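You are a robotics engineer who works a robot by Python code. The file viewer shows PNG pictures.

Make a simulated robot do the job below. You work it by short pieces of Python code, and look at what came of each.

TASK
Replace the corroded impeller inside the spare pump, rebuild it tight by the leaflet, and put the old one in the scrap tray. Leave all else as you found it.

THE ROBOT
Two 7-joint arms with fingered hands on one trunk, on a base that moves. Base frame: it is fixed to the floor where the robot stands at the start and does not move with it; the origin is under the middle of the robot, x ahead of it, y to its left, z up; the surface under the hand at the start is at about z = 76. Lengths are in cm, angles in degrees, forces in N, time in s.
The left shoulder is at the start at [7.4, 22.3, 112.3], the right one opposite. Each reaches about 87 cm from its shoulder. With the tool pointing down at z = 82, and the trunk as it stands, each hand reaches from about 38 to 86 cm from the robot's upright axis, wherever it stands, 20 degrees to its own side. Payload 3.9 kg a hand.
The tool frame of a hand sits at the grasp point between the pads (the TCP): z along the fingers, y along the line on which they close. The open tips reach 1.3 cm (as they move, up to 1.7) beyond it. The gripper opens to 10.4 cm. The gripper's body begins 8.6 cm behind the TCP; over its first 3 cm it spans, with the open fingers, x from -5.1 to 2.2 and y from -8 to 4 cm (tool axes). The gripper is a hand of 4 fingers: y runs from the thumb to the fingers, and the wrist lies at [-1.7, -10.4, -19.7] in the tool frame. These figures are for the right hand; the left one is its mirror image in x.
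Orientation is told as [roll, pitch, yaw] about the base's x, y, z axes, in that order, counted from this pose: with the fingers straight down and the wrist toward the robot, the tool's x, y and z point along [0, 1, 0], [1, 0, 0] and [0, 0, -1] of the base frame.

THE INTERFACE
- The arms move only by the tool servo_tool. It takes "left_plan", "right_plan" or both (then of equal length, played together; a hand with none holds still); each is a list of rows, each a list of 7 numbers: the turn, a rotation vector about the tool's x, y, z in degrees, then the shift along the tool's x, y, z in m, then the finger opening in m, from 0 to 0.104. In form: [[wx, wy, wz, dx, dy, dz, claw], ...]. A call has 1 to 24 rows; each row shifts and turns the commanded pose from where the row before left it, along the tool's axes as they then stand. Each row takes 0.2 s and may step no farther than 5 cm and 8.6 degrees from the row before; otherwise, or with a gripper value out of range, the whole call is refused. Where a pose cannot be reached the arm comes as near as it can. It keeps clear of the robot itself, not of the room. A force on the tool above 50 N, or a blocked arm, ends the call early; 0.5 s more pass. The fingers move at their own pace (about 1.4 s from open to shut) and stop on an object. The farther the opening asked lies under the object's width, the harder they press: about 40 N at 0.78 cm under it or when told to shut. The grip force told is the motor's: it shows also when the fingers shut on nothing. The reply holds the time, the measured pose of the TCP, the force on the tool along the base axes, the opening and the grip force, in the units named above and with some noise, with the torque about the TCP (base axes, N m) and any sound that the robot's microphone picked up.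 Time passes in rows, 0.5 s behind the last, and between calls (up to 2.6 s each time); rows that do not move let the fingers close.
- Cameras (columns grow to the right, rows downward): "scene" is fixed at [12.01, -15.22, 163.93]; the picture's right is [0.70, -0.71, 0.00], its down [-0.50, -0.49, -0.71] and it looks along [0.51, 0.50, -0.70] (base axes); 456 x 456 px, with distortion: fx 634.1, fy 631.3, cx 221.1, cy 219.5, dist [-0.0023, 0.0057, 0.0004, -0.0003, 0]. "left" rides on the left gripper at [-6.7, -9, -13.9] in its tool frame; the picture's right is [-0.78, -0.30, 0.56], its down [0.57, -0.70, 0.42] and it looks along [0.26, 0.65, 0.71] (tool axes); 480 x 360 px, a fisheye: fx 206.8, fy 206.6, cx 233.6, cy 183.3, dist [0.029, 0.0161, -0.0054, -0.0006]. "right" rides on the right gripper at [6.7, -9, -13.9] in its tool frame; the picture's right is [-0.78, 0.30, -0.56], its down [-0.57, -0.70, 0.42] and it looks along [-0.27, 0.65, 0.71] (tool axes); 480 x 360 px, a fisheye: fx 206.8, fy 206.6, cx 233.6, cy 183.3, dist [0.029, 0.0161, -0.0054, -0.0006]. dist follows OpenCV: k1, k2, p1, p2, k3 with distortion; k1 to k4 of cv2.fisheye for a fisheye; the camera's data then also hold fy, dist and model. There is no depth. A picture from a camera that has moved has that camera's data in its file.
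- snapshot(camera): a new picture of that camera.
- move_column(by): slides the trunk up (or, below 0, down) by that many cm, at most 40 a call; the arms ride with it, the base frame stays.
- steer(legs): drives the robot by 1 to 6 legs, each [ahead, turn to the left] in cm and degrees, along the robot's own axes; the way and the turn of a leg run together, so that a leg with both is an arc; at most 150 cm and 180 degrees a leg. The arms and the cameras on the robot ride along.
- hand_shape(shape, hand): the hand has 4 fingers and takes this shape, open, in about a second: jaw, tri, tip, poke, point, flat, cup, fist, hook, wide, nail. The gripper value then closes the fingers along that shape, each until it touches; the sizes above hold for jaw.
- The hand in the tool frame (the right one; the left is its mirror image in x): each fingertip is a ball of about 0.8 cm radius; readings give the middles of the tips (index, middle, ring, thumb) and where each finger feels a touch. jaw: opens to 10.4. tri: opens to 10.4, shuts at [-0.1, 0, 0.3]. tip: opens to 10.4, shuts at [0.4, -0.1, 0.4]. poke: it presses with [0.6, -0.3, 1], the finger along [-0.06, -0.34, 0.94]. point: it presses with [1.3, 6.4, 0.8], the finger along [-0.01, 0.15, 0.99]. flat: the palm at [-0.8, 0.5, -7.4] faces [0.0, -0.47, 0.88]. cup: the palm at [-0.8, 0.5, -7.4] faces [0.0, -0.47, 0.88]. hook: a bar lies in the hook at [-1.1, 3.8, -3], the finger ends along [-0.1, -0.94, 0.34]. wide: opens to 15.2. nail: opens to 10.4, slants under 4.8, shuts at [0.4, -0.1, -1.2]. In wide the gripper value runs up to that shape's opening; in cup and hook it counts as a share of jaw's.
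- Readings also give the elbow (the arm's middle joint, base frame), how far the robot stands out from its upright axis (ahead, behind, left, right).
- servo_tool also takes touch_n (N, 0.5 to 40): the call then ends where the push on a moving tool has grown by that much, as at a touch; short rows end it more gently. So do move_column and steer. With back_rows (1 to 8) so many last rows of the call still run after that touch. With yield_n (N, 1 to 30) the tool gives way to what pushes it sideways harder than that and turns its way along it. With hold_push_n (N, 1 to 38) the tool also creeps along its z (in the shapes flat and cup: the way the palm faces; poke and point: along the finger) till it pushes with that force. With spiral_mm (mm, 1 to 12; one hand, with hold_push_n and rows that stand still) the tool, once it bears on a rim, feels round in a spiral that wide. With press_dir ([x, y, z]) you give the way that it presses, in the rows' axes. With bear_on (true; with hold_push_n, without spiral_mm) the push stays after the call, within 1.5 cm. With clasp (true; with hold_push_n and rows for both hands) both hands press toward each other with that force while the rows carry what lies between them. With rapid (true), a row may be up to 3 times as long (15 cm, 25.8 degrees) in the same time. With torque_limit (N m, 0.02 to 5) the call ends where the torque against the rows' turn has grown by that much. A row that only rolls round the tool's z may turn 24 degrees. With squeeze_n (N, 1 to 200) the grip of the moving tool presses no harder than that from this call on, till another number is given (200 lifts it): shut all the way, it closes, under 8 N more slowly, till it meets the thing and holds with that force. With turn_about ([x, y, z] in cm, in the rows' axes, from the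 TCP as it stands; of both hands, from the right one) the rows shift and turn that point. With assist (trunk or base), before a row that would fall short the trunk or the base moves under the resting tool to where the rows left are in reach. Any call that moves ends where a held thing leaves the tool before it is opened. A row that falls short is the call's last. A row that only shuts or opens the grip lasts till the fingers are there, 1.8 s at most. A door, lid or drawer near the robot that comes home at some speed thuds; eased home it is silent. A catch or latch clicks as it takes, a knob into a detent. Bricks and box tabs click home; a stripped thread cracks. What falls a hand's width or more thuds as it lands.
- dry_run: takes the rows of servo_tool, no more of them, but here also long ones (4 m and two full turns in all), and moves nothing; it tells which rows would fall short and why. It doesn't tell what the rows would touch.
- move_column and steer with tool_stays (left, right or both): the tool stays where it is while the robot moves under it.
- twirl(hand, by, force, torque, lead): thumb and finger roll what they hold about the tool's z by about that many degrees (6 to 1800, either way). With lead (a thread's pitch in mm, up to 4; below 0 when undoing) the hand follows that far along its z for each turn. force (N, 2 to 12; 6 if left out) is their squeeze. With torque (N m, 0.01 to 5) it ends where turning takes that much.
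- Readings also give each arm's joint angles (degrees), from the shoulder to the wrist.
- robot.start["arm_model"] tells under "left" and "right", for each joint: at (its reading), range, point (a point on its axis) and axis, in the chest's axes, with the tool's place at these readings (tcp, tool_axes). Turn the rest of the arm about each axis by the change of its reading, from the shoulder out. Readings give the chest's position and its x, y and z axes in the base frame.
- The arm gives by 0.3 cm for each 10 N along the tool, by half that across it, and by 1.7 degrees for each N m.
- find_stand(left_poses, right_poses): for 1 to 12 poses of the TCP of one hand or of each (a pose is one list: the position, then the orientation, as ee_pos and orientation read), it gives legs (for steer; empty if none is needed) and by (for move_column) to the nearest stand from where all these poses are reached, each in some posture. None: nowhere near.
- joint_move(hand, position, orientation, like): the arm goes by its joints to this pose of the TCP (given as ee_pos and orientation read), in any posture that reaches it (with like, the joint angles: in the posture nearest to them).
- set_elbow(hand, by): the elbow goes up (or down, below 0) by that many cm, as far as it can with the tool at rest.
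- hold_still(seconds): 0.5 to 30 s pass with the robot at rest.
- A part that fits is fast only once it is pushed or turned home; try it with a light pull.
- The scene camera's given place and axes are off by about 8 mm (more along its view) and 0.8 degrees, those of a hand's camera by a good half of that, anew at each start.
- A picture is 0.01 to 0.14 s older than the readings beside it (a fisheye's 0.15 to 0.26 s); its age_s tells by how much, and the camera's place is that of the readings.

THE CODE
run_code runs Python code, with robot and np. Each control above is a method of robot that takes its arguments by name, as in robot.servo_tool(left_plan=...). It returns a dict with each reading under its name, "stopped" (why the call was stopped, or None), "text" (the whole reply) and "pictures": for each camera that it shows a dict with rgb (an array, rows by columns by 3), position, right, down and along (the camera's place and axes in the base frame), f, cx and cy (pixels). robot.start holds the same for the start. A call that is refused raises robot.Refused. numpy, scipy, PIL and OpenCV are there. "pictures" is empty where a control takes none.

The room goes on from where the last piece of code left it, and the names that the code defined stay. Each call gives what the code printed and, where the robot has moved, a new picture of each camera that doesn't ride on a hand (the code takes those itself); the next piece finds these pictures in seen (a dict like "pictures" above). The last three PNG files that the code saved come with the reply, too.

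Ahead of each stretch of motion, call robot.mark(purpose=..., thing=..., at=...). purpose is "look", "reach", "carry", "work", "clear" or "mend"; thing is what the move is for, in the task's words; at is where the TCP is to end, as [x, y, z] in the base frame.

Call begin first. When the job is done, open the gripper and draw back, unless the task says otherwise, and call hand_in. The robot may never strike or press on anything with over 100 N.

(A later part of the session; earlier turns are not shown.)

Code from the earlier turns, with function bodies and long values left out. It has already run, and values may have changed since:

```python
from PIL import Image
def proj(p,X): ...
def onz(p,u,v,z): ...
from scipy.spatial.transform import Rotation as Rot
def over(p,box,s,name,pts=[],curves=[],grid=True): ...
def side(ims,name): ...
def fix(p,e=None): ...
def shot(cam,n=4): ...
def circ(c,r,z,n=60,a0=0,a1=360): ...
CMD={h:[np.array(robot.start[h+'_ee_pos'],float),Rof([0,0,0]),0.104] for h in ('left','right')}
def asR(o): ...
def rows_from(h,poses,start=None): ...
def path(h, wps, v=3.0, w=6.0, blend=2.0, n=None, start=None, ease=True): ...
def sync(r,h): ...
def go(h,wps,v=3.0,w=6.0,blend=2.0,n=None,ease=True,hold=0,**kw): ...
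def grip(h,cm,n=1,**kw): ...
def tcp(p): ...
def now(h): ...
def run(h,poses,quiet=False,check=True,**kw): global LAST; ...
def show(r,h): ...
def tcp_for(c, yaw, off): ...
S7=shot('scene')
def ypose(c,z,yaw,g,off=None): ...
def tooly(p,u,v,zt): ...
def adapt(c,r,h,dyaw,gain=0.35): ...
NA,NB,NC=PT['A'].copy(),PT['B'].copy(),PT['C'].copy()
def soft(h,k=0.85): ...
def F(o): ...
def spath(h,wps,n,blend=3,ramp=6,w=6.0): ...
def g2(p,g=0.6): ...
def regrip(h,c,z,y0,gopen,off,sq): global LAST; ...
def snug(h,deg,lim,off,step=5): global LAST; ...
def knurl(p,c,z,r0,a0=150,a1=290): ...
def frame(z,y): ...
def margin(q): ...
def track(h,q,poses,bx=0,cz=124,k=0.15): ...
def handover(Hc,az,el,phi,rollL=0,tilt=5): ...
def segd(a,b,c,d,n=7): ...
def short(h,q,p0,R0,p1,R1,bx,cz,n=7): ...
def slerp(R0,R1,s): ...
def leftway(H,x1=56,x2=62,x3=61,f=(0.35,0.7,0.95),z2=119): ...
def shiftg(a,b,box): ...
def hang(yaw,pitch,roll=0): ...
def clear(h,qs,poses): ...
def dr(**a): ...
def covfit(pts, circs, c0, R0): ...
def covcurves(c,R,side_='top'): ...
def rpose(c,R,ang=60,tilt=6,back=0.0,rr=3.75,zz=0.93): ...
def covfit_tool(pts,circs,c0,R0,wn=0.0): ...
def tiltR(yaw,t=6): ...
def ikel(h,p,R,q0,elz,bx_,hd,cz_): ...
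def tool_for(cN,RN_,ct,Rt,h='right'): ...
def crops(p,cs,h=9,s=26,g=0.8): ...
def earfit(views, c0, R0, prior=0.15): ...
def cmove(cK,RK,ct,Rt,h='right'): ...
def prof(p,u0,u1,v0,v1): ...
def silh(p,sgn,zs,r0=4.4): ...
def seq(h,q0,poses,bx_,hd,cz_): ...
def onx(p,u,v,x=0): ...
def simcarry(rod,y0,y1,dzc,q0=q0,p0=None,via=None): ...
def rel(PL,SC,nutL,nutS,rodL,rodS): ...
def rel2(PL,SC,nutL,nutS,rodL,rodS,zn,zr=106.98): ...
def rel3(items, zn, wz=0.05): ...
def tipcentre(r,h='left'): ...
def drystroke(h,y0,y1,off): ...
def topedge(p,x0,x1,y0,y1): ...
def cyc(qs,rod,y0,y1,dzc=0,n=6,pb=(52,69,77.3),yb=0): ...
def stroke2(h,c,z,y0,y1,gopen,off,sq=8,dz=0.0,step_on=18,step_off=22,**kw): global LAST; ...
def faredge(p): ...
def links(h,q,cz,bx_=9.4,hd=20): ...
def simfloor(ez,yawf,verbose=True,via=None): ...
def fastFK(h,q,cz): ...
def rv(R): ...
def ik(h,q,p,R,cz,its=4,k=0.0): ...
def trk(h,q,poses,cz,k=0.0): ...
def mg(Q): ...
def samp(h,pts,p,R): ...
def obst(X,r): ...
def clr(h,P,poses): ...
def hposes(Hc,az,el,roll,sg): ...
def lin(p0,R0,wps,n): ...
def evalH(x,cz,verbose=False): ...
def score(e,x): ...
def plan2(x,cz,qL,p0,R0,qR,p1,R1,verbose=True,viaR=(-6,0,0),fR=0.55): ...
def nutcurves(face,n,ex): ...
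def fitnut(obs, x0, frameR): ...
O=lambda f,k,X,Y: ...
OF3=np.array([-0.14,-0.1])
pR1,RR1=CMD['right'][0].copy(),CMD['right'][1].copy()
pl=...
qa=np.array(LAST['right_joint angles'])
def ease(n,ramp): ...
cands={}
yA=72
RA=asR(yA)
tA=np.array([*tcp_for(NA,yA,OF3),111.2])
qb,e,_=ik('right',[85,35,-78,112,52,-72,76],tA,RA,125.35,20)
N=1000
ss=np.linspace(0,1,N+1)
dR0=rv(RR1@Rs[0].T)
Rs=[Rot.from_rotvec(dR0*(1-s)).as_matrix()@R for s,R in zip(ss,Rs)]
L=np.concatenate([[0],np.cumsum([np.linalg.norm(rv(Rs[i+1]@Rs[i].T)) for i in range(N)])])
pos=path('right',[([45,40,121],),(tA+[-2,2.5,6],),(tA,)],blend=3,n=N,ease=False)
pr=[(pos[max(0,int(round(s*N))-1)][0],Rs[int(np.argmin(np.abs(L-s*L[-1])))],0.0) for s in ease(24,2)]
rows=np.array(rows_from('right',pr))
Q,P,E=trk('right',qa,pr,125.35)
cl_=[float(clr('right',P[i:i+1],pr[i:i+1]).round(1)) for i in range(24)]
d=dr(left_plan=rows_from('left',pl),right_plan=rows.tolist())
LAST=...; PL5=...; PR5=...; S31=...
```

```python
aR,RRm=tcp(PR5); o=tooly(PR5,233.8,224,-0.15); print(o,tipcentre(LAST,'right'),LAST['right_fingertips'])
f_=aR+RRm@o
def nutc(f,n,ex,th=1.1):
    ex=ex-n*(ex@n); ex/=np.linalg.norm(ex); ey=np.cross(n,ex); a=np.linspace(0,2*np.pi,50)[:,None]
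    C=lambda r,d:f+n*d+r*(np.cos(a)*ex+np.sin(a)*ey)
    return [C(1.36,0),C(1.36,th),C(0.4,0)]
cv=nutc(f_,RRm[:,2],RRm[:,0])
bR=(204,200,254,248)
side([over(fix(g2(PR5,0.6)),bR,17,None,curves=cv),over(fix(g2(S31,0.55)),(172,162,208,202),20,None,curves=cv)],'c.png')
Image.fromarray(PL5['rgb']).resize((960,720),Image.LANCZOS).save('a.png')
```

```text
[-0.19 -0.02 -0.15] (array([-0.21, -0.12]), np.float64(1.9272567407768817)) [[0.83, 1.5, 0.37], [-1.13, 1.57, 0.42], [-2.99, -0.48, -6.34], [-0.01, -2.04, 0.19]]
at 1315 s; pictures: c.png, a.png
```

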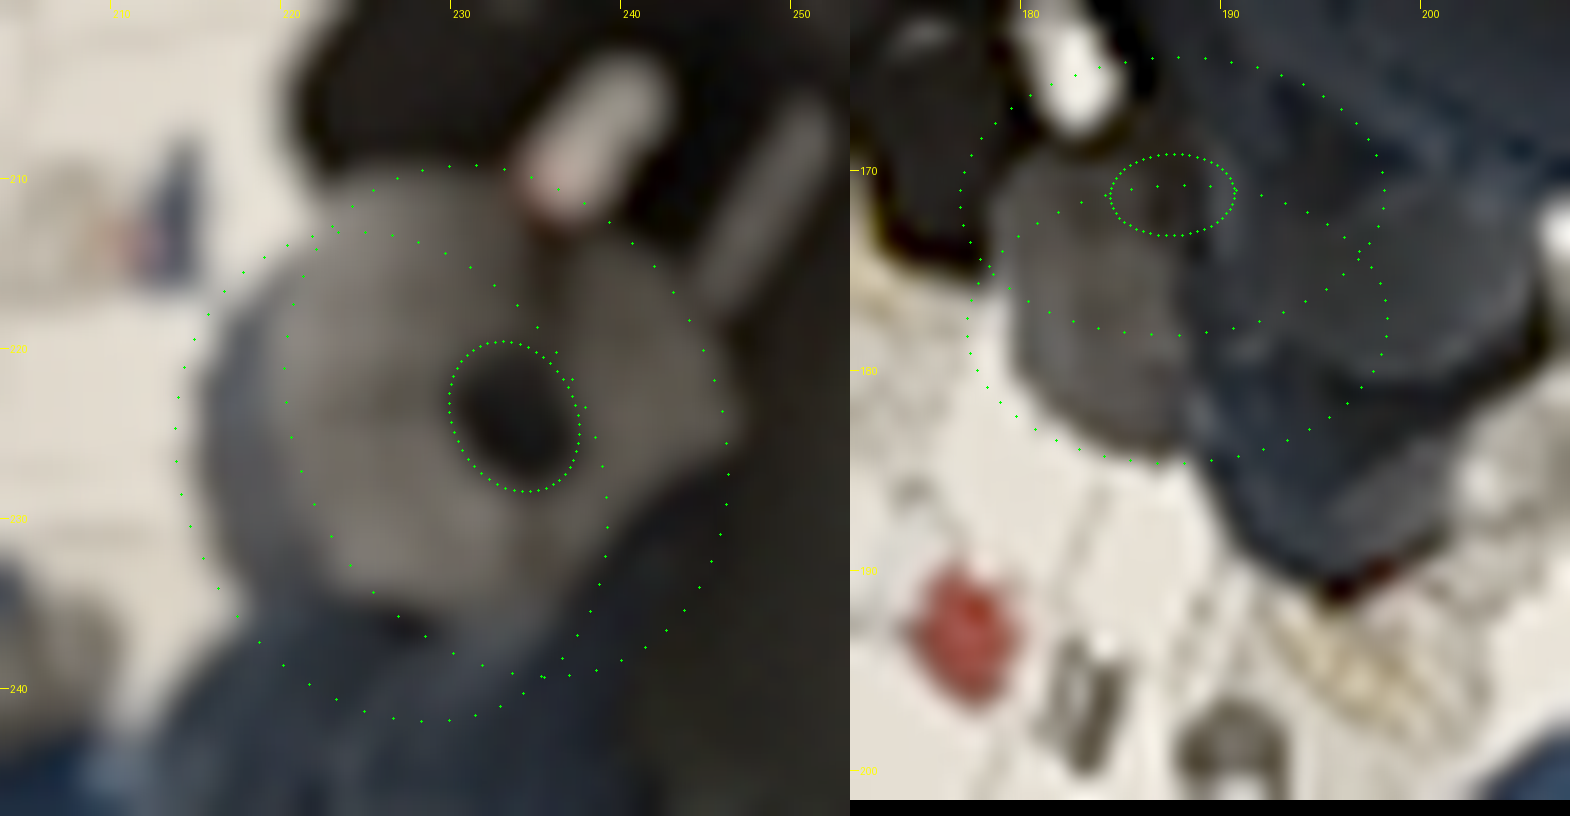

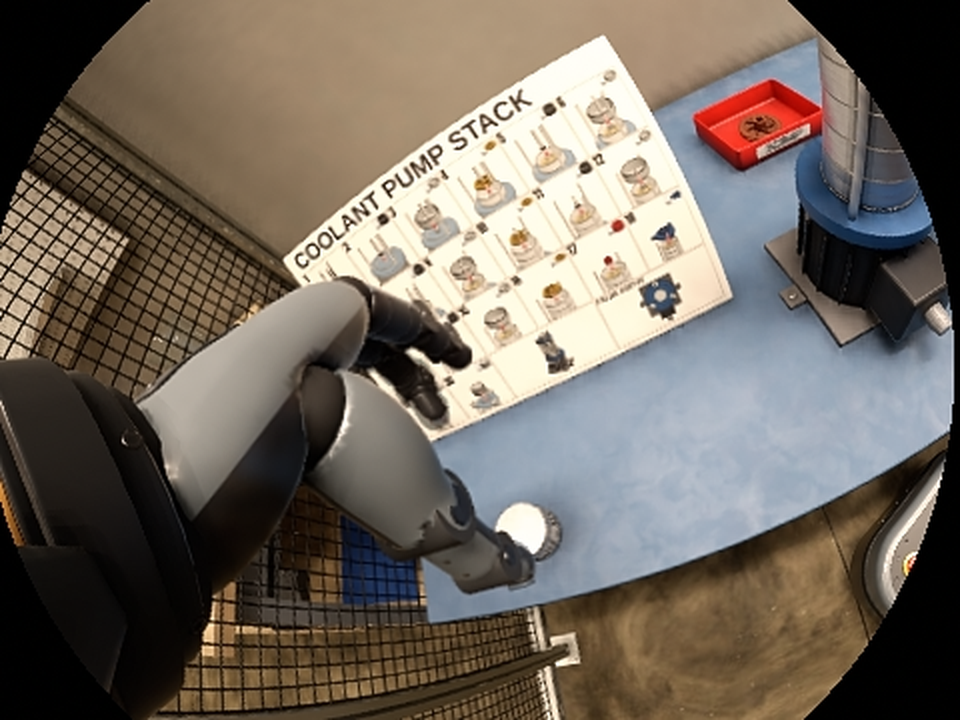

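```python
e=rel3([(PR5,(233.6,223.8),(207.4,237.6),106.98),(S31,(189.2,171.2),(190.6,198.7),106.98)],111.45,wz=0.6)
e=rel3([(PR5,(233.6,223.8),(200.6,240.9),105.1),(S31,(189.2,171.2),(190.6,198.7),106.98)],111.45,wz=0.6)
over(fix(g2(PR5,0.5)),(185,222,225,256),22,'c.png',curves=[circ(NA,0.4,106.98),circ(NA,0.4,105.1),circ(NA,1.2,105.1)])
print(aR)
```

```text
right nut [ 53.68  30.07 111.45] rod [ 53.48  29.8  106.98] lateral 0.112 n [-0.57  0.82] radial 0.325 k 0.8
scene nut [ 53.86  29.93 111.45] rod [ 53.6   29.58 106.98] lateral 0.046 n [-0.74  0.67] radial 0.433 k 1.16
offset xy, dz [0.22 0.3  0.02] res [ 0.01  0.02 -0.01 -0.03  0.01]
right nut [ 53.68  30.07 111.45] rod [ 53.6   29.86 105.1 ] lateral 0.129 n [-0.57  0.82] radial 0.19 k 0.8
scene nut [ 53.86  29.93 111.45] rod [ 53.6   29.58 106.98] lateral 0.046 n [-0.74  0.67] radial 0.433 k 1.16
offset xy, dz [0.15 0.26 0.03] res [-0.01  0.07  0.01 -0.06  0.02]
[ 53.51  30.12 111.33]
at 1315 s; pictures: c.png
```

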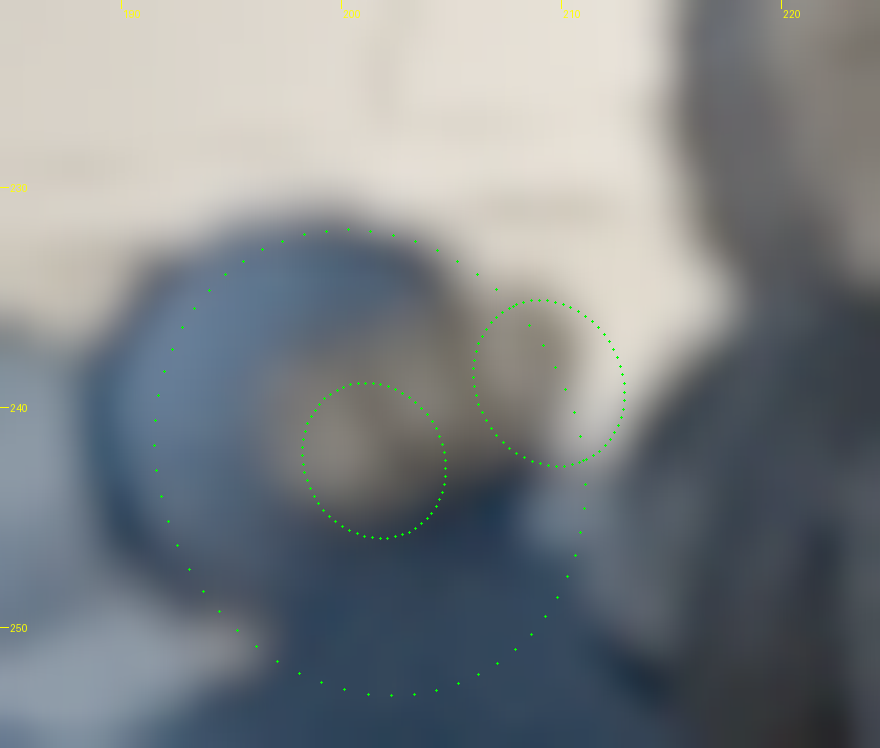

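```python
soft('right'); p=CMD['right'][0].copy(); a=p+[-0.17,-0.25,0]; RA=CMD['right'][1].copy()
r=go('right',[([a[0],a[1],108.9],)],v=0.8,quiet=True)
r=go('right',[([a[0],a[1],106.6],)],v=0.2,ease=False,touch_n=2.5)
PR6=shot('right',6); S32=shot('scene',5)
side([over(fix(g2(PR6,0.6)),bR,17,None),over(fix(g2(S32,0.55)),(172,180,208,220),20,None)],'c.png')
```

```text
right t 1320.4 stop: stopped in row 5 (right hand): the force on the tool changed by as much as was asked; the commanded pose now lies on the row's line, as far along as the tool got pos [53.46, 29.62, 108.26] ori [-0.1, 0.0, 72.1] F [-1.0, -0.1, 0.2] T [0.02, 0.05, 0.0] w 2.09 gf 6.6 | cmd [ 53.46  29.62 108.26] | settled [ 53.36  29.72 108.53] | q [ 94  42 -86 112  69 -49  48]
   > right_touch: [[0.6, 1.04, 0.36], [-0.9, 0.95, 0.47], -, [-0.17, -1.53, 0.23]]
   > stopped in row 5 (right hand): the force on the tool changed by as much as was asked; the commanded pose now lies on the row's line, as far along as the tool got
at 1321 s; pictures: scene, c.png
```

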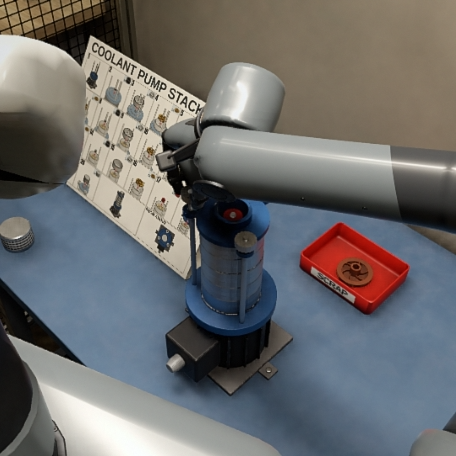

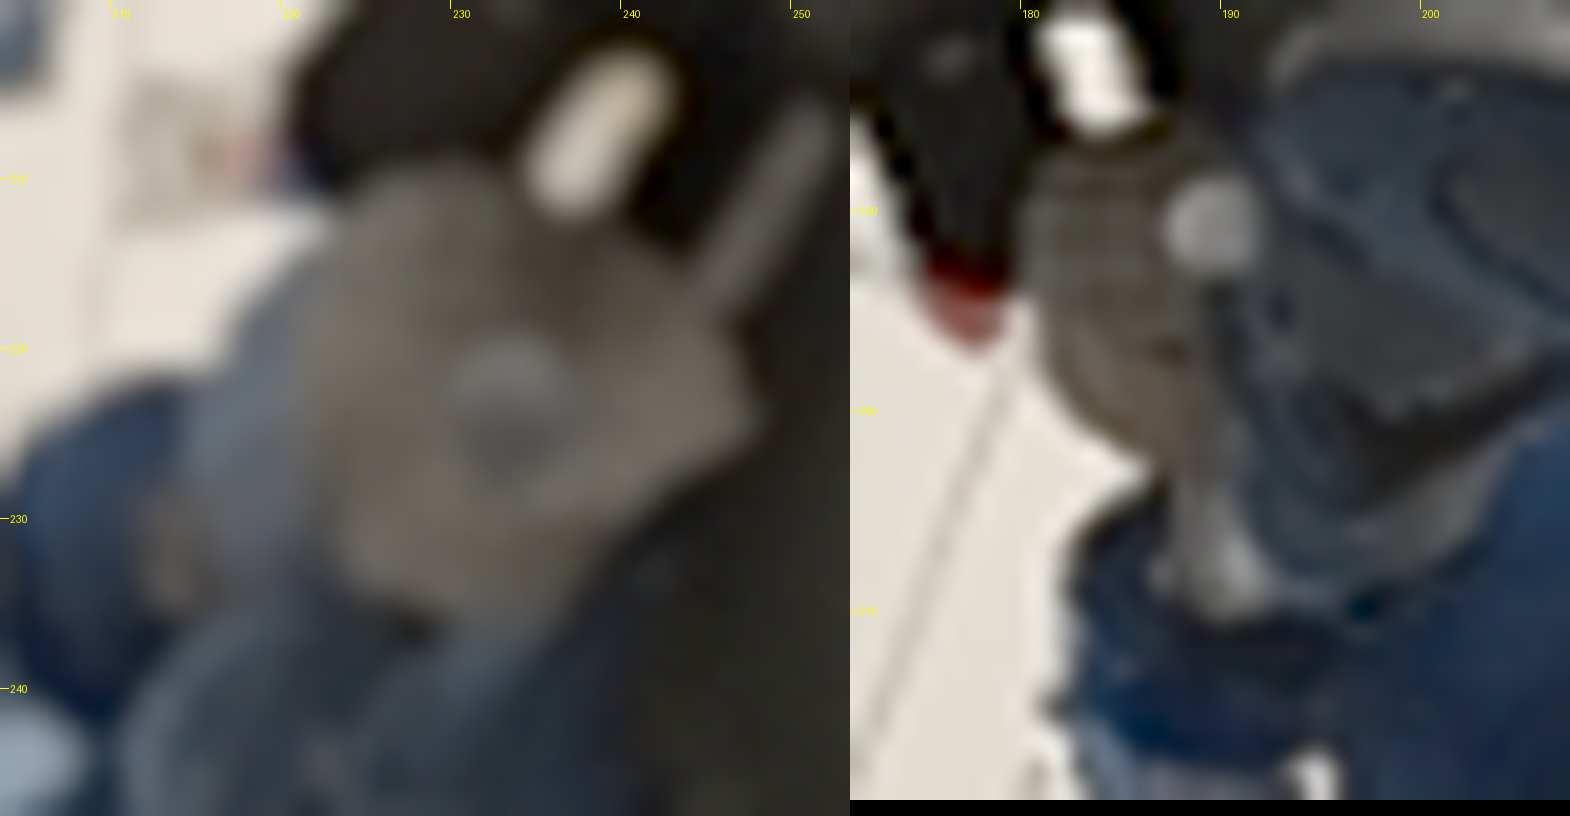

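```python
print(proj(fix(S32),[[53.6,29.58,108.5],[53.6,29.58,108.4]]))
e=rel3([(PR6,(233.8,223.7),(215.0,232.0),105.1),(S32,(190.1,190.8),(190.6,198.7),106.98)],108.48,wz=3)
aR,RRm=tcp(PR6); Rr=onz(fix(PR6),215,232,105.1)
over(fix(g2(PR6,0.5)),(200,205,250,250),18,'c.png',curves=[circ(Rr,0.4,105.1),circ(Rr,1.2,105.1),circ(Rr,1.36,108.48),circ(Rr,1.36,107.4),circ(Rr,0.4,108.48)])
```

```text
[[190.3  190.32]
 [190.33 190.88]]
right nut [ 53.66  29.76 108.48] rod [ 53.66  29.86 105.1 ] lateral -0.076 n [-0.58  0.81] radial -0.057 k 0.8
scene nut [ 53.53  29.55 108.48] rod [ 53.6   29.58 106.98] lateral 0.026 n [-0.74  0.67] radial -0.072 k 1.09
offset xy, dz [-0.04 -0.07  0.  ] res [ 0.04 -0.01 -0.04 -0.    0.  ]
at 1321 s; pictures: c.png
```

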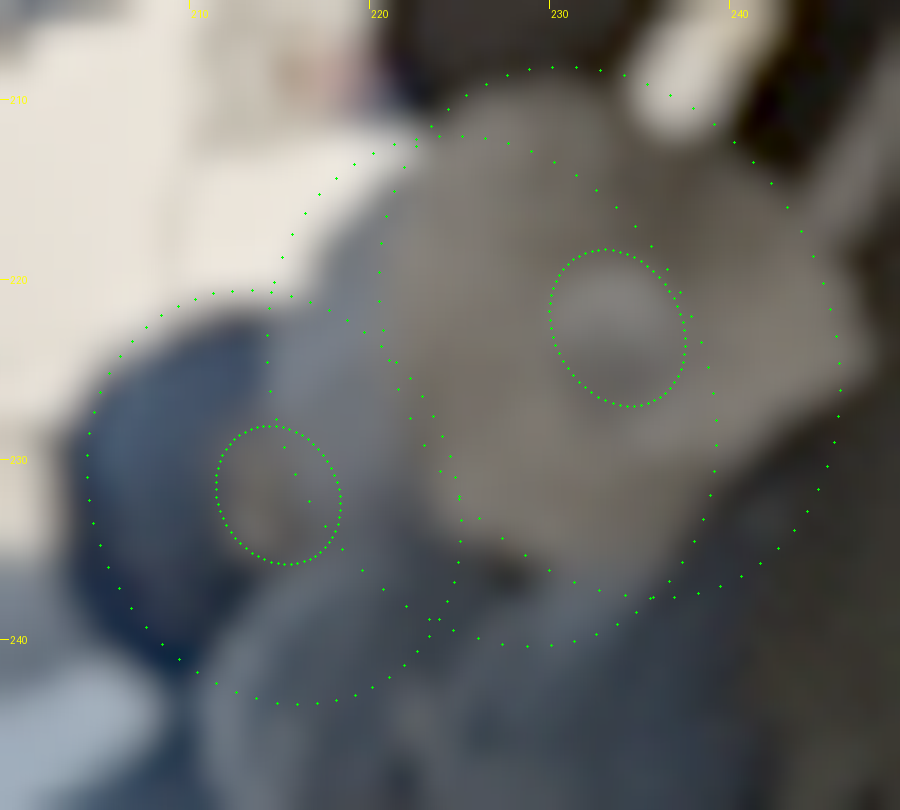

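```python
CMD['right'][1]=RA.copy(); p=CMD['right'][0].copy()
top=p+RA@np.array([-0.2,-0.05,-0.1])
d=np.array([0.095,-0.055,-1]); d/=np.linalg.norm(d); ax=np.cross(d,[0,0,-1]); Rt=Rot.from_rotvec(ax/np.linalg.norm(ax)*np.arcsin(np.linalg.norm(ax))).as_matrix()@RA
top2=top+[0.03,0.06,0.1]; p2=top2-Rt@np.array([-0.2,-0.05,-0.1])
r=go('right',[(p2,Rt)],n=3,quiet=True)
r=go('right',[([p2[0],p2[1],106.6],)],v=0.2,ease=False,touch_n=3)
PR6=shot('right',6); S32=shot('scene',5)
side([over(fix(g2(PR6,0.6)),bR,17,None),over(fix(g2(S32,0.55)),(172,180,208,220),20,None)],'c.png')
```

```text
right t 1324.6 stop: stopped in row 4 (right hand): the force on the tool changed by as much as was asked; the commanded pose now lies on the row's line, as far along as the tool got pos [53.4, 29.7, 108.26] ori [6.2, -1.3, 72.0] F [1.0, -1.2, 1.2] T [0.0, 0.0, 0.01] w 2.14 gf 7.0 | cmd [ 53.4   29.7  108.26] | settled [ 53.29  29.67 108.45] | q [ 91  44 -84 111  73 -45  46]
   > right_touch: [[0.58, 1.01, 0.3], [-0.91, 1.01, 0.41], -, [-0.11, -1.5, 0.21]]
   > stopped in row 4 (right hand): the force on the tool changed by as much as was asked; the commanded pose now lies on the row's line, as far along as the tool got
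at 1325 s; pictures: scene, c.png
```

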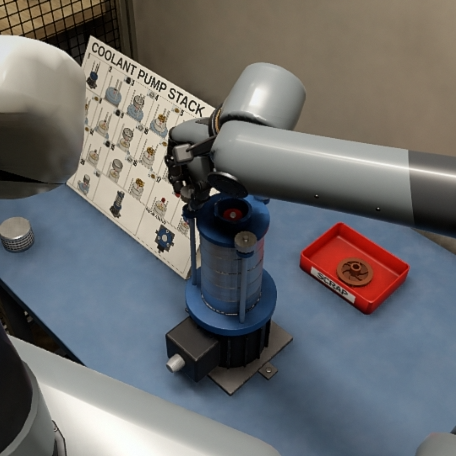

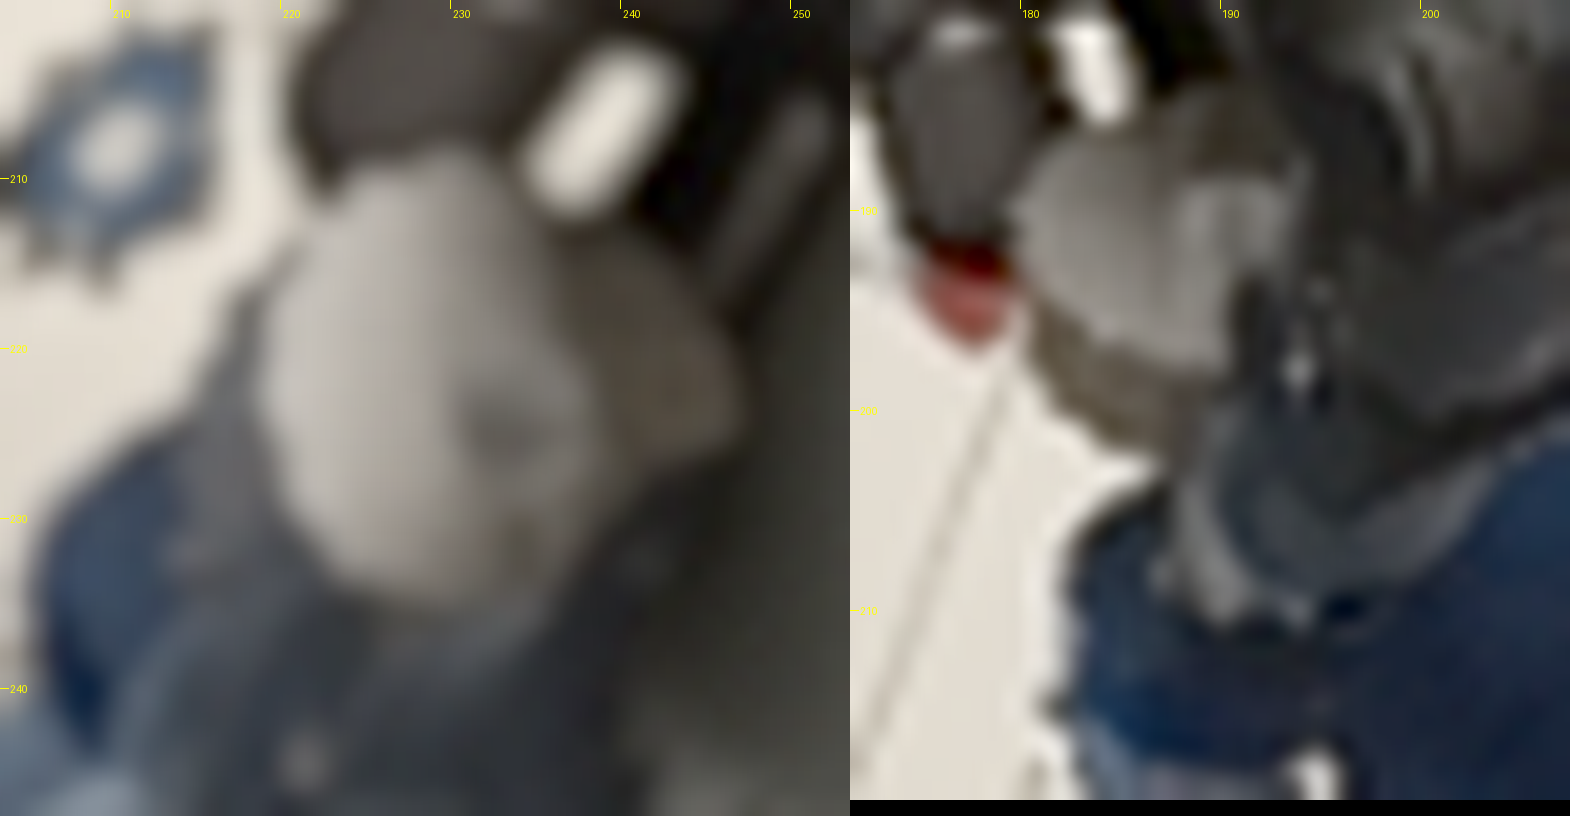

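```python
CMD['right'][1]=Rt.copy(); p=CMD['right'][0].copy(); a=p+[0.09,0.14,0.04]
r=go('right',[(a,),([a[0],a[1],106.6],)],v=0.15,blend=0.02,ease=False,touch_n=4)
PR6=shot('right',6); S32=shot('scene',5)
side([over(fix(g2(PR6,0.6)),bR,17,None),over(fix(g2(S32,0.55)),(172,180,208,220),20,None)],'c.png')
```

```text
right t 1330.1 stop: stopped in row 13 (right hand): the force on the tool changed by as much as was asked; the commanded pose now lies on the row's line, as far along as the tool got pos [53.4, 29.83, 106.88] ori [6.2, -1.3, 72.0] F [-0.2, 0.1, 1.7] T [-0.02, -0.01, -0.01] w 2.14 gf 6.6 | cmd [ 53.4   29.83 106.88] | settled [ 53.55  29.87 107.04] | q [ 90  43 -84 110  71 -44  46]
   > right_touch: [[0.57, 1.04, 0.23], [-0.86, 1.15, 0.39], -, [-0.13, -1.47, 0.25]]
   > stopped in row 13 (right hand): the force on the tool changed by as much as was asked; the commanded pose now lies on the row's line, as far along as the tool got
at 1330 s; pictures: scene, c.png
```

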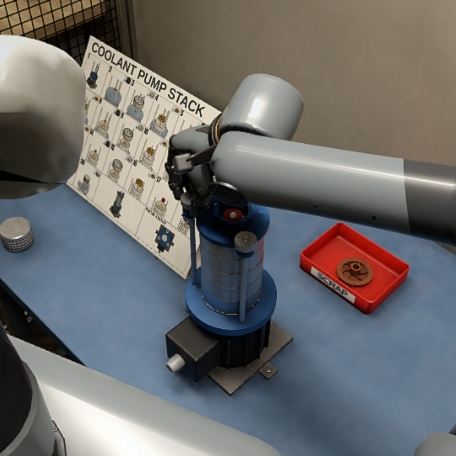

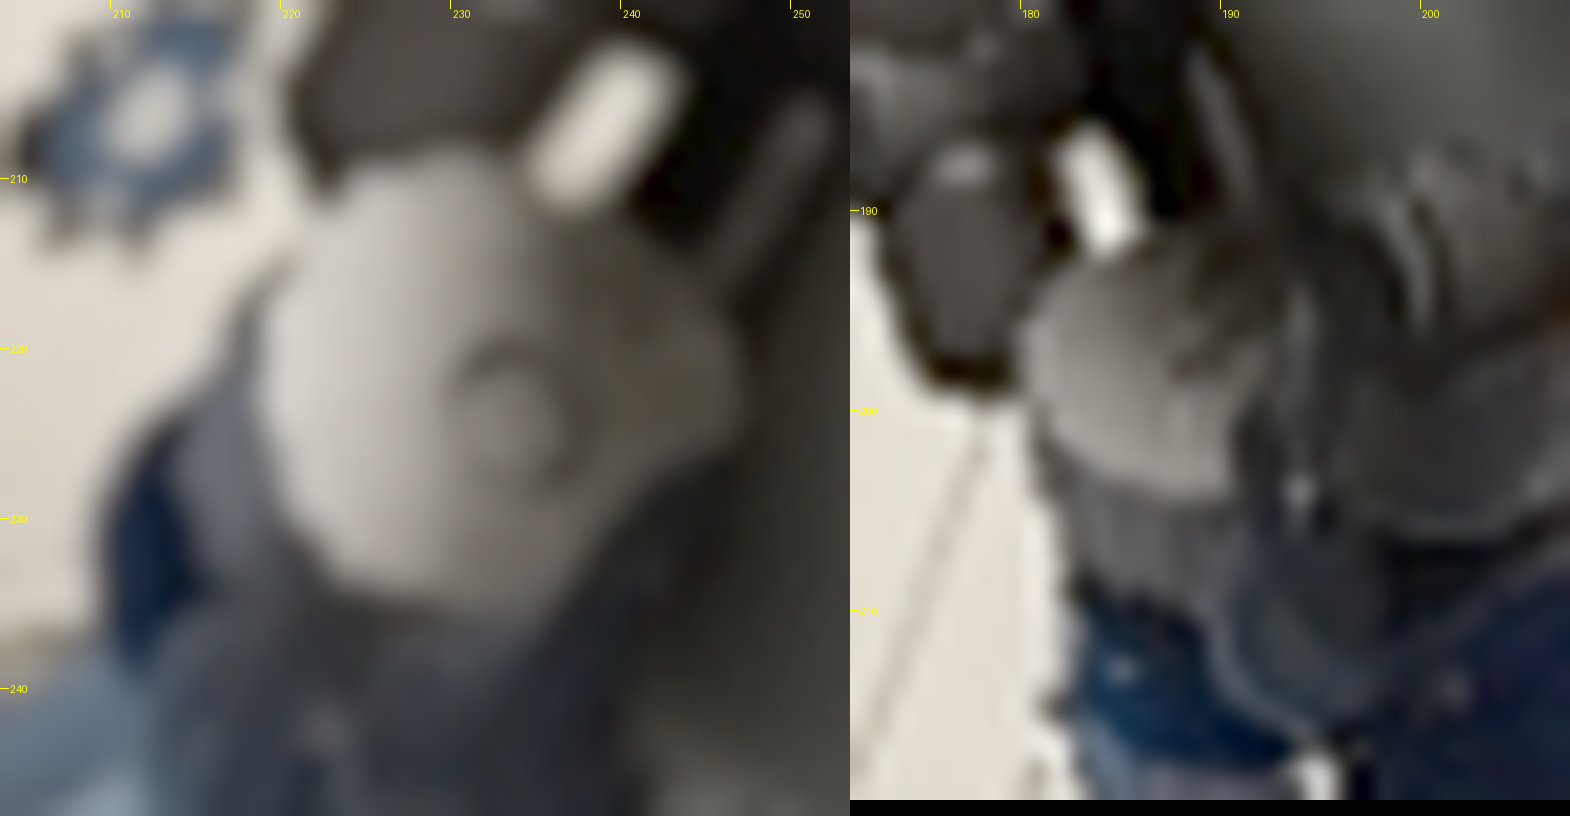

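```python
CMD['right'][1]=Rt.copy(); CMD['right'][0]=0.5*(CMD['right'][0]+now('right')[0])
OFR=(-0.08,-0.04)
cA=(CMD['right'][0]+Rt@np.array([-0.2,-0.05,-0.1]))[:2]; print(cA)
robot.mark(purpose='work',thing='thumb nut',at=[53.73,29.71,106.6])
r=grip('right',3.3,quiet=True)
ps=path('right',[(ypose(cA,106.9,88,3.3,OFR)[0],88,3.3)],n=4)
r=run('right',ps)
print(drystroke('right',88,-2,OFR))
turnedA=0
for k in range(3):
    r=stroke2('right',cA,106.9,88,-2,3.3,OFR,sq=8,dz=0.1)
    if r['stopped'] or np.hypot(*r['right_wrist_force'][:2])>8: break
    turnedA+=90
    cA=adapt(cA,r,'right',-90)
PR7=shot('right',5); S33=shot('scene',5)
side([over(fix(g2(PR7,0.6)),bR,17,None),over(fix(g2(S33,0.55)),(172,180,208,220),20,None)],'c.png'); print(cA)
```

```text
[53.64 29.79]
right t 1334.9 stop: None pos [53.64, 29.93, 106.79] ori [0.2, 0.0, 88.1] F [-0.2, 0.5, 0.4] T [-0.03, 0.0, 0.02] w 3.25 gf 0.0 | cmd [ 53.56  29.83 106.9 ] | settled [ 53.6   29.87 106.84] | q [ 91  41 -83 107  82 -44  22]
ok
t 1337.6 [53.94, 29.68, 106.78] -2.1 F [-2.3, -2.7, 0.5] T 0.02 w 1.82 touch [[0.72, 1.08, 0.41], [-0.88, 0.88, 0.24], None, [-0.09, -1.59, 0.33]] [ 96  21 -86 100  63 -96 122]
t 1342.6 [53.78, 29.71, 106.68] -2.2 F [-0.5, -1.2, 0.8] T 0.02 w 1.96 touch [[0.5, 1.06, 0.36], [-0.82, 0.99, 0.38], None, [-0.04, -1.48, 0.25]] [ 97  21 -86 101  64 -96 122]
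t 1347.5 [53.66, 29.6, 106.72] -2.1 F [-1.4, -2.4, 0.2] T 0.02 w 1.9 touch [[0.49, 1.08, 0.32], [-0.7, 1.0, 0.44], None, [-0.27, -1.49, 0.32]] [ 98  21 -87 101  64 -94 123]
[53.55 29.77]
at 1348 s; pictures: scene, c.png
```

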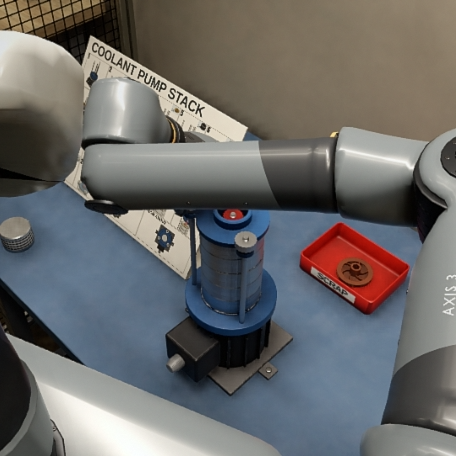

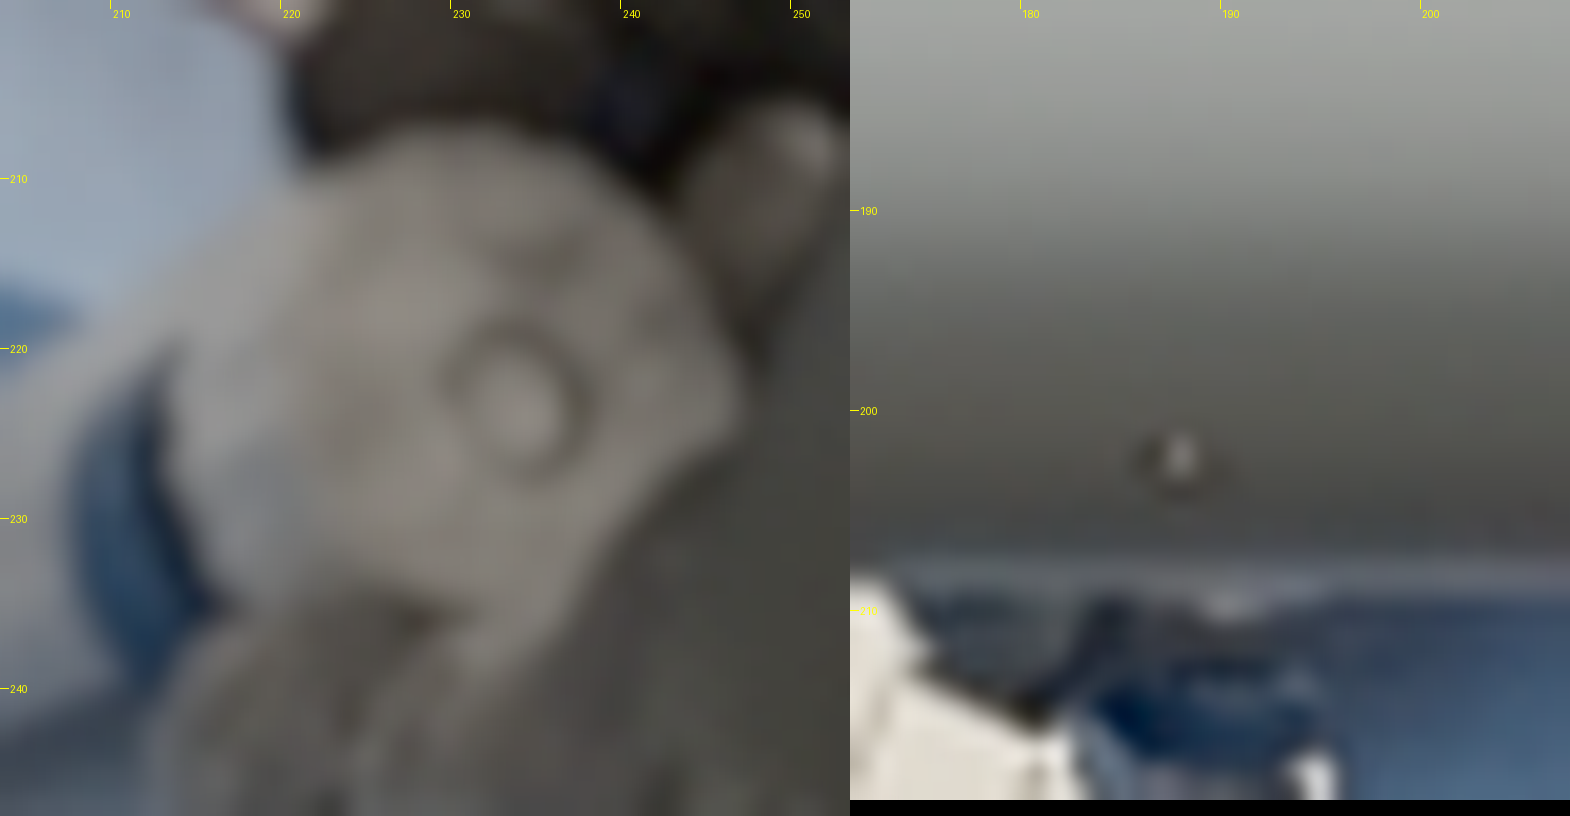

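```python
zA=106.78
for k in range(11):
    r=stroke2('right',cA,zA,88,-2,3.3,OFR,sq=8)
    turnedA+=90
    if r['stopped'] or np.hypot(*r['right_wrist_force'][:2])>8 or r['right_wrist_torque'][2]>0.095 or r['right_grip_width']<1.45: break
    cA=adapt(cA,r,'right',-90); zA=max(106.62,zA-0.02)
    if k==4: PRm=shot('right',5)
PR7=shot('right',5)
side([over(fix(g2(PRm,0.6)),bR,16,None),over(fix(g2(PR7,0.6)),bR,16,None)],'c.png'); print(cA,turnedA,zA,r['right_elbow'])
```

```text
t 1354.9 [53.91, 29.73, 106.65] -2.3 F [-1.0, -1.1, -0.1] T 0.0 w 2.0 touch [[0.72, 0.97, 0.41], [-0.91, 0.94, 0.42], None, [0.08, -1.51, 0.35]] [ 99  22 -88 101  66 -94 123]
t 1359.8 [53.61, 29.61, 106.73] -2.1 F [-1.6, 0.6, 1.2] T 0.03 w 1.86 touch [[0.5, 1.2, 0.34], [-0.77, 1.08, 0.32], None, [0.02, -1.3, 0.33]] [100  22 -88 101  67 -93 123]
t 1365.5 [53.64, 29.77, 106.51] -2.0 F [0.3, 0.5, -0.4] T 0.01 w 2.02 touch [[0.57, 1.05, 0.4], [-0.92, 1.03, 0.36], None, [-0.18, -1.53, 0.3]] [101  22 -89 101  67 -93 123]
t 1370.8 [53.74, 29.83, 106.73] -2.5 F [0.9, 0.7, -0.6] T 0.02 w 2.01 touch [[0.46, 1.18, 0.44], [-0.79, 1.11, 0.36], None, [-0.09, -1.52, 0.33]] [103  22 -91 101  69 -90 124]
t 1375.6 [53.71, 29.81, 106.7] -2.2 F [0.6, 1.4, 0.7] T 0.05 w 1.94 touch [[0.45, 1.06, 0.4], [-0.66, 1.21, 0.47], None, [-0.08, -1.42, 0.35]] [106  22 -93 102  72 -88 125]
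t 1380.6 [53.79, 29.77, 106.59] -2.3 F [1.9, 0.2, 0.5] T 0.01 w 1.91 touch [[0.51, 1.0, 0.34], [-0.78, 1.12, 0.4], None, [-0.21, -1.47, 0.33]] [109  22 -96 101  74 -85 126]
t 1386.5 [53.74, 29.75, 106.61] -2.5 F [-0.4, -1.4, 1.4] T 0.0 w 2.09 touch [[0.58, 1.12, 0.42], [-0.91, 0.93, 0.35], None, [0.17, -1.45, 0.42]] [110  22 -96 101  75 -85 126]
t 1391.8 [53.84, 29.78, 106.53] -2.3 F [-0.5, -0.9, 0.5] T 0.04 w 1.44 touch [[0.6, 0.98, 0.38], [-0.88, 0.94, 0.41], None, [0.01, -1.47, 0.34]] [109  22 -96 101  74 -85 126]
[53.56 29.77] 990 106.64000000000003 [49.71, -4.68, 136.55]
at 1392 s; pictures: scene, c.png
```

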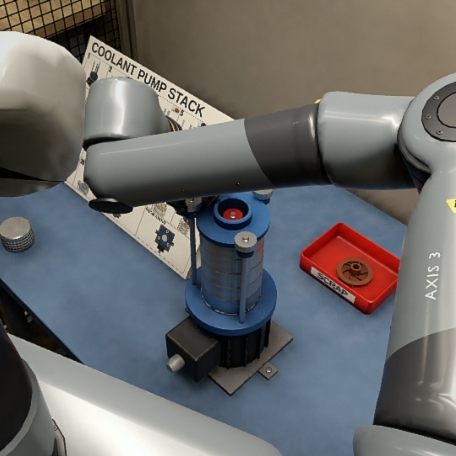

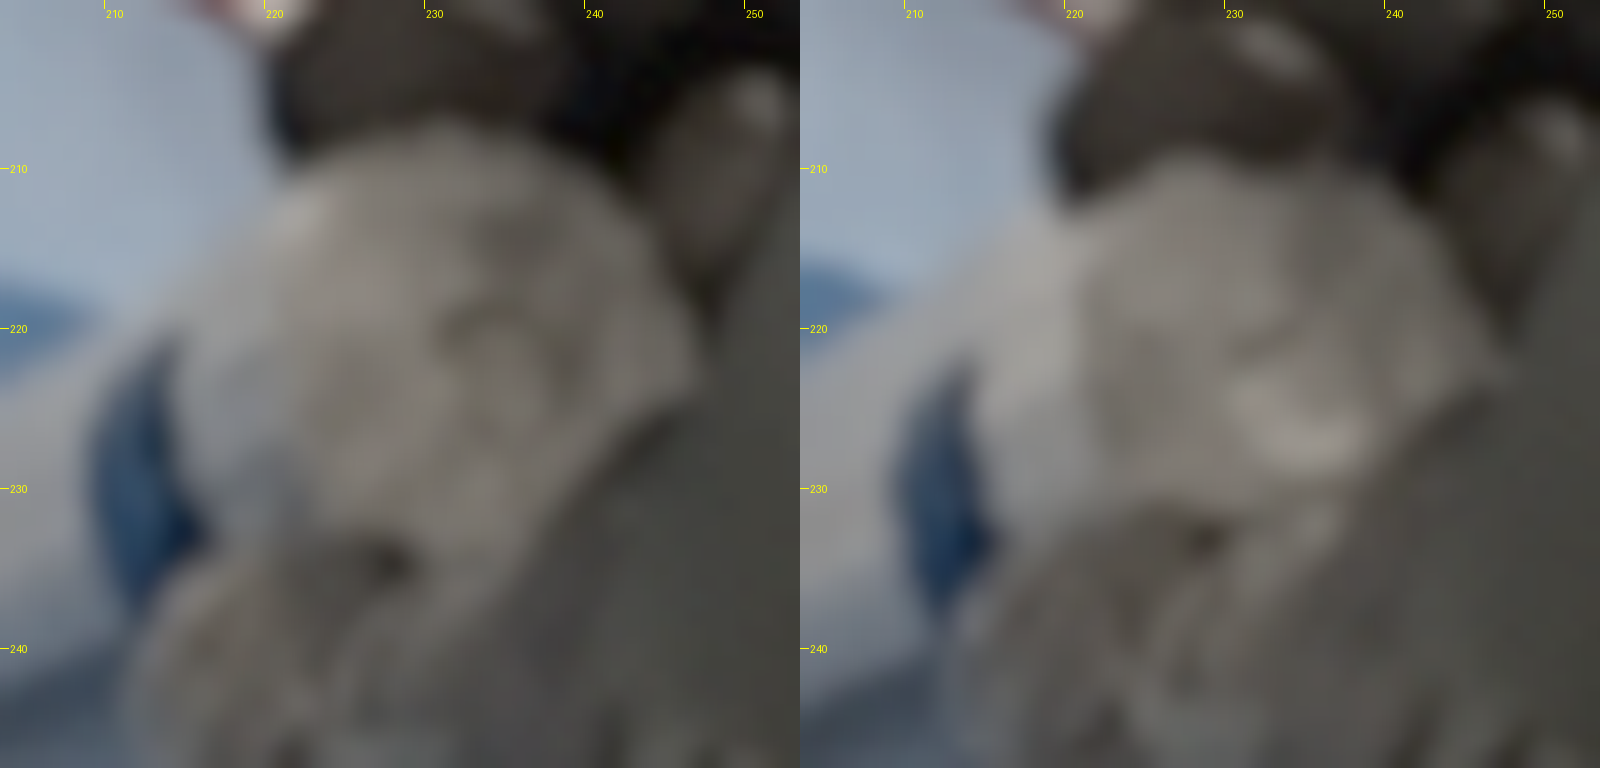

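```python
zA=106.6
for k in range(9):
    r=stroke2('right',cA,zA,86,0,3.3,OFR,sq=9)
    turnedA+=86
    if r['stopped'] or np.hypot(*r['right_wrist_force'][:2])>8 or r['right_wrist_torque'][2]>0.075 or r['right_grip_width']<1.2: break
    cA=adapt(cA,r,'right',-86)
PR7=shot('right',5); S33=shot('scene',5)
side([over(fix(g2(PR7,0.6)),bR,16,None),over(fix(g2(S33,0.6)),(176,190,206,222),14,None),over(fix(g2(S7,0.6)),(176,190,206,222),14,None)],'c.png'); print(cA,turnedA,zA,r['right_elbow'])
```

```text
t 1398.9 [53.62, 29.78, 106.46] -0.2 F [-2.6, -1.4, -0.6] T 0.03 w 1.17 touch [[0.6, 1.08, 0.31], [-0.93, 1.08, 0.28], None, [-0.06, -1.31, 0.26]] [112  22 -99 102  76 -81 126]
[53.56 29.77] 1076 106.6 [49.12, -4.47, 138.02]
at 1399 s; pictures: scene, c.png
```

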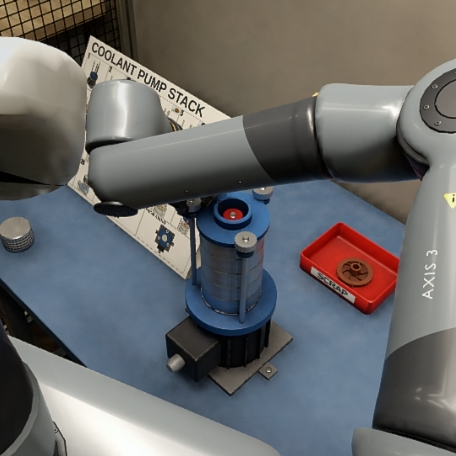

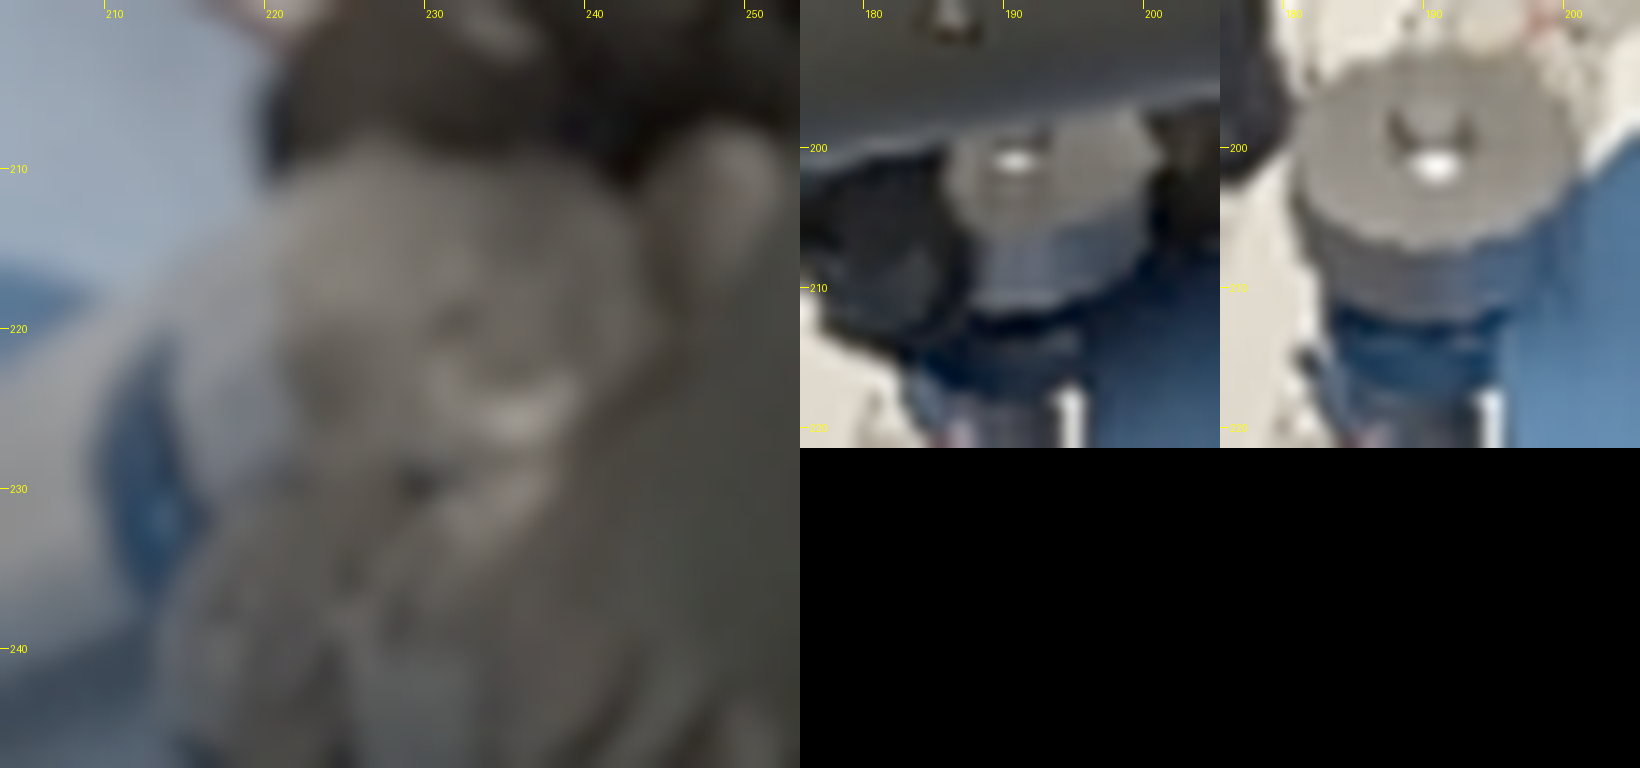

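```python
def botedge(p):
    g=p['rgb'][208:214,189:193].astype(float)[...,0].mean(1); f=np.clip((g-g[-1])/(g[:2].mean()-g[-1]),0,1); return round(208+f.sum()-0.5,2)
print(botedge(S7),botedge(S33))
for k in range(8):
    r=stroke2('right',cA,zA,86,0,3.3,OFR,sq=9)
    turnedA+=86; s=shot('scene',4); b=botedge(s); print('    turned',turnedA,'edge',b,'gf',r['right_gripper_force'])
    if r['stopped'] or np.hypot(*r['right_wrist_force'][:2])>8 or r['right_wrist_torque'][2]>0.075 or r['right_grip_width']<0.8 or b>botedge(S7)-0.05: break
    cA=adapt(cA,r,'right',-86)
PR7=shot('right',5); S33=shot('scene',5)
side([over(fix(g2(PR7,0.6)),bR,16,None),over(fix(g2(S33,0.6)),(176,190,206,222),14,None),over(fix(g2(S7,0.6)),(176,190,206,222),14,None)],'c.png'); print(cA,turnedA,zA,r['right_elbow'])
```

```text
212.33 211.71
t 1406.2 [53.74, 29.77, 106.45] -0.3 F [0.0, 0.9, -0.8] T -0.03 w 1.31 touch [[0.71, 0.94, 0.34], [-0.99, 0.95, 0.41], None, [0.03, -1.48, 0.28]] [ 115   22 -101  102   78  -78  126]
    turned 1162 edge 211.72 gf 8.7
t 1411.3 [53.68, 29.76, 106.41] -0.3 F [-3.3, -0.9, 0.6] T 0.05 w 1.52 touch [[0.64, 1.09, 0.29], [-0.96, 0.97, 0.28], None, [0.0, -1.28, 0.26]] [ 116   22 -102  103   78  -78  127]
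    turned 1248 edge 211.98 gf 8.6
t 1416.6 [53.8, 29.93, 106.51] -0.2 F [3.1, -0.3, -1.1] T 0.0 w 1.21 touch [[0.64, 0.85, 0.38], [-0.98, 0.92, 0.37], None, [-0.16, -1.6, 0.19]] [ 118   21 -103  102   80  -76  126]
    turned 1334 edge 212.01 gf 9.1
t 1422.0 [53.64, 29.56, 106.59] 0.0 F [-1.8, -1.5, -0.6] T 0.01 w 1.26 touch [[0.63, 1.17, 0.4], [-0.94, 1.02, 0.4], None, [-0.01, -1.3, 0.28]] [ 118   21 -104  103   81  -76  126]
    turned 1420 edge 212.29 gf 8.8
[53.56 29.77] 1420 106.6 [47.37, -3.76, 140.88]
at 1422 s; pictures: scene, c.png
```

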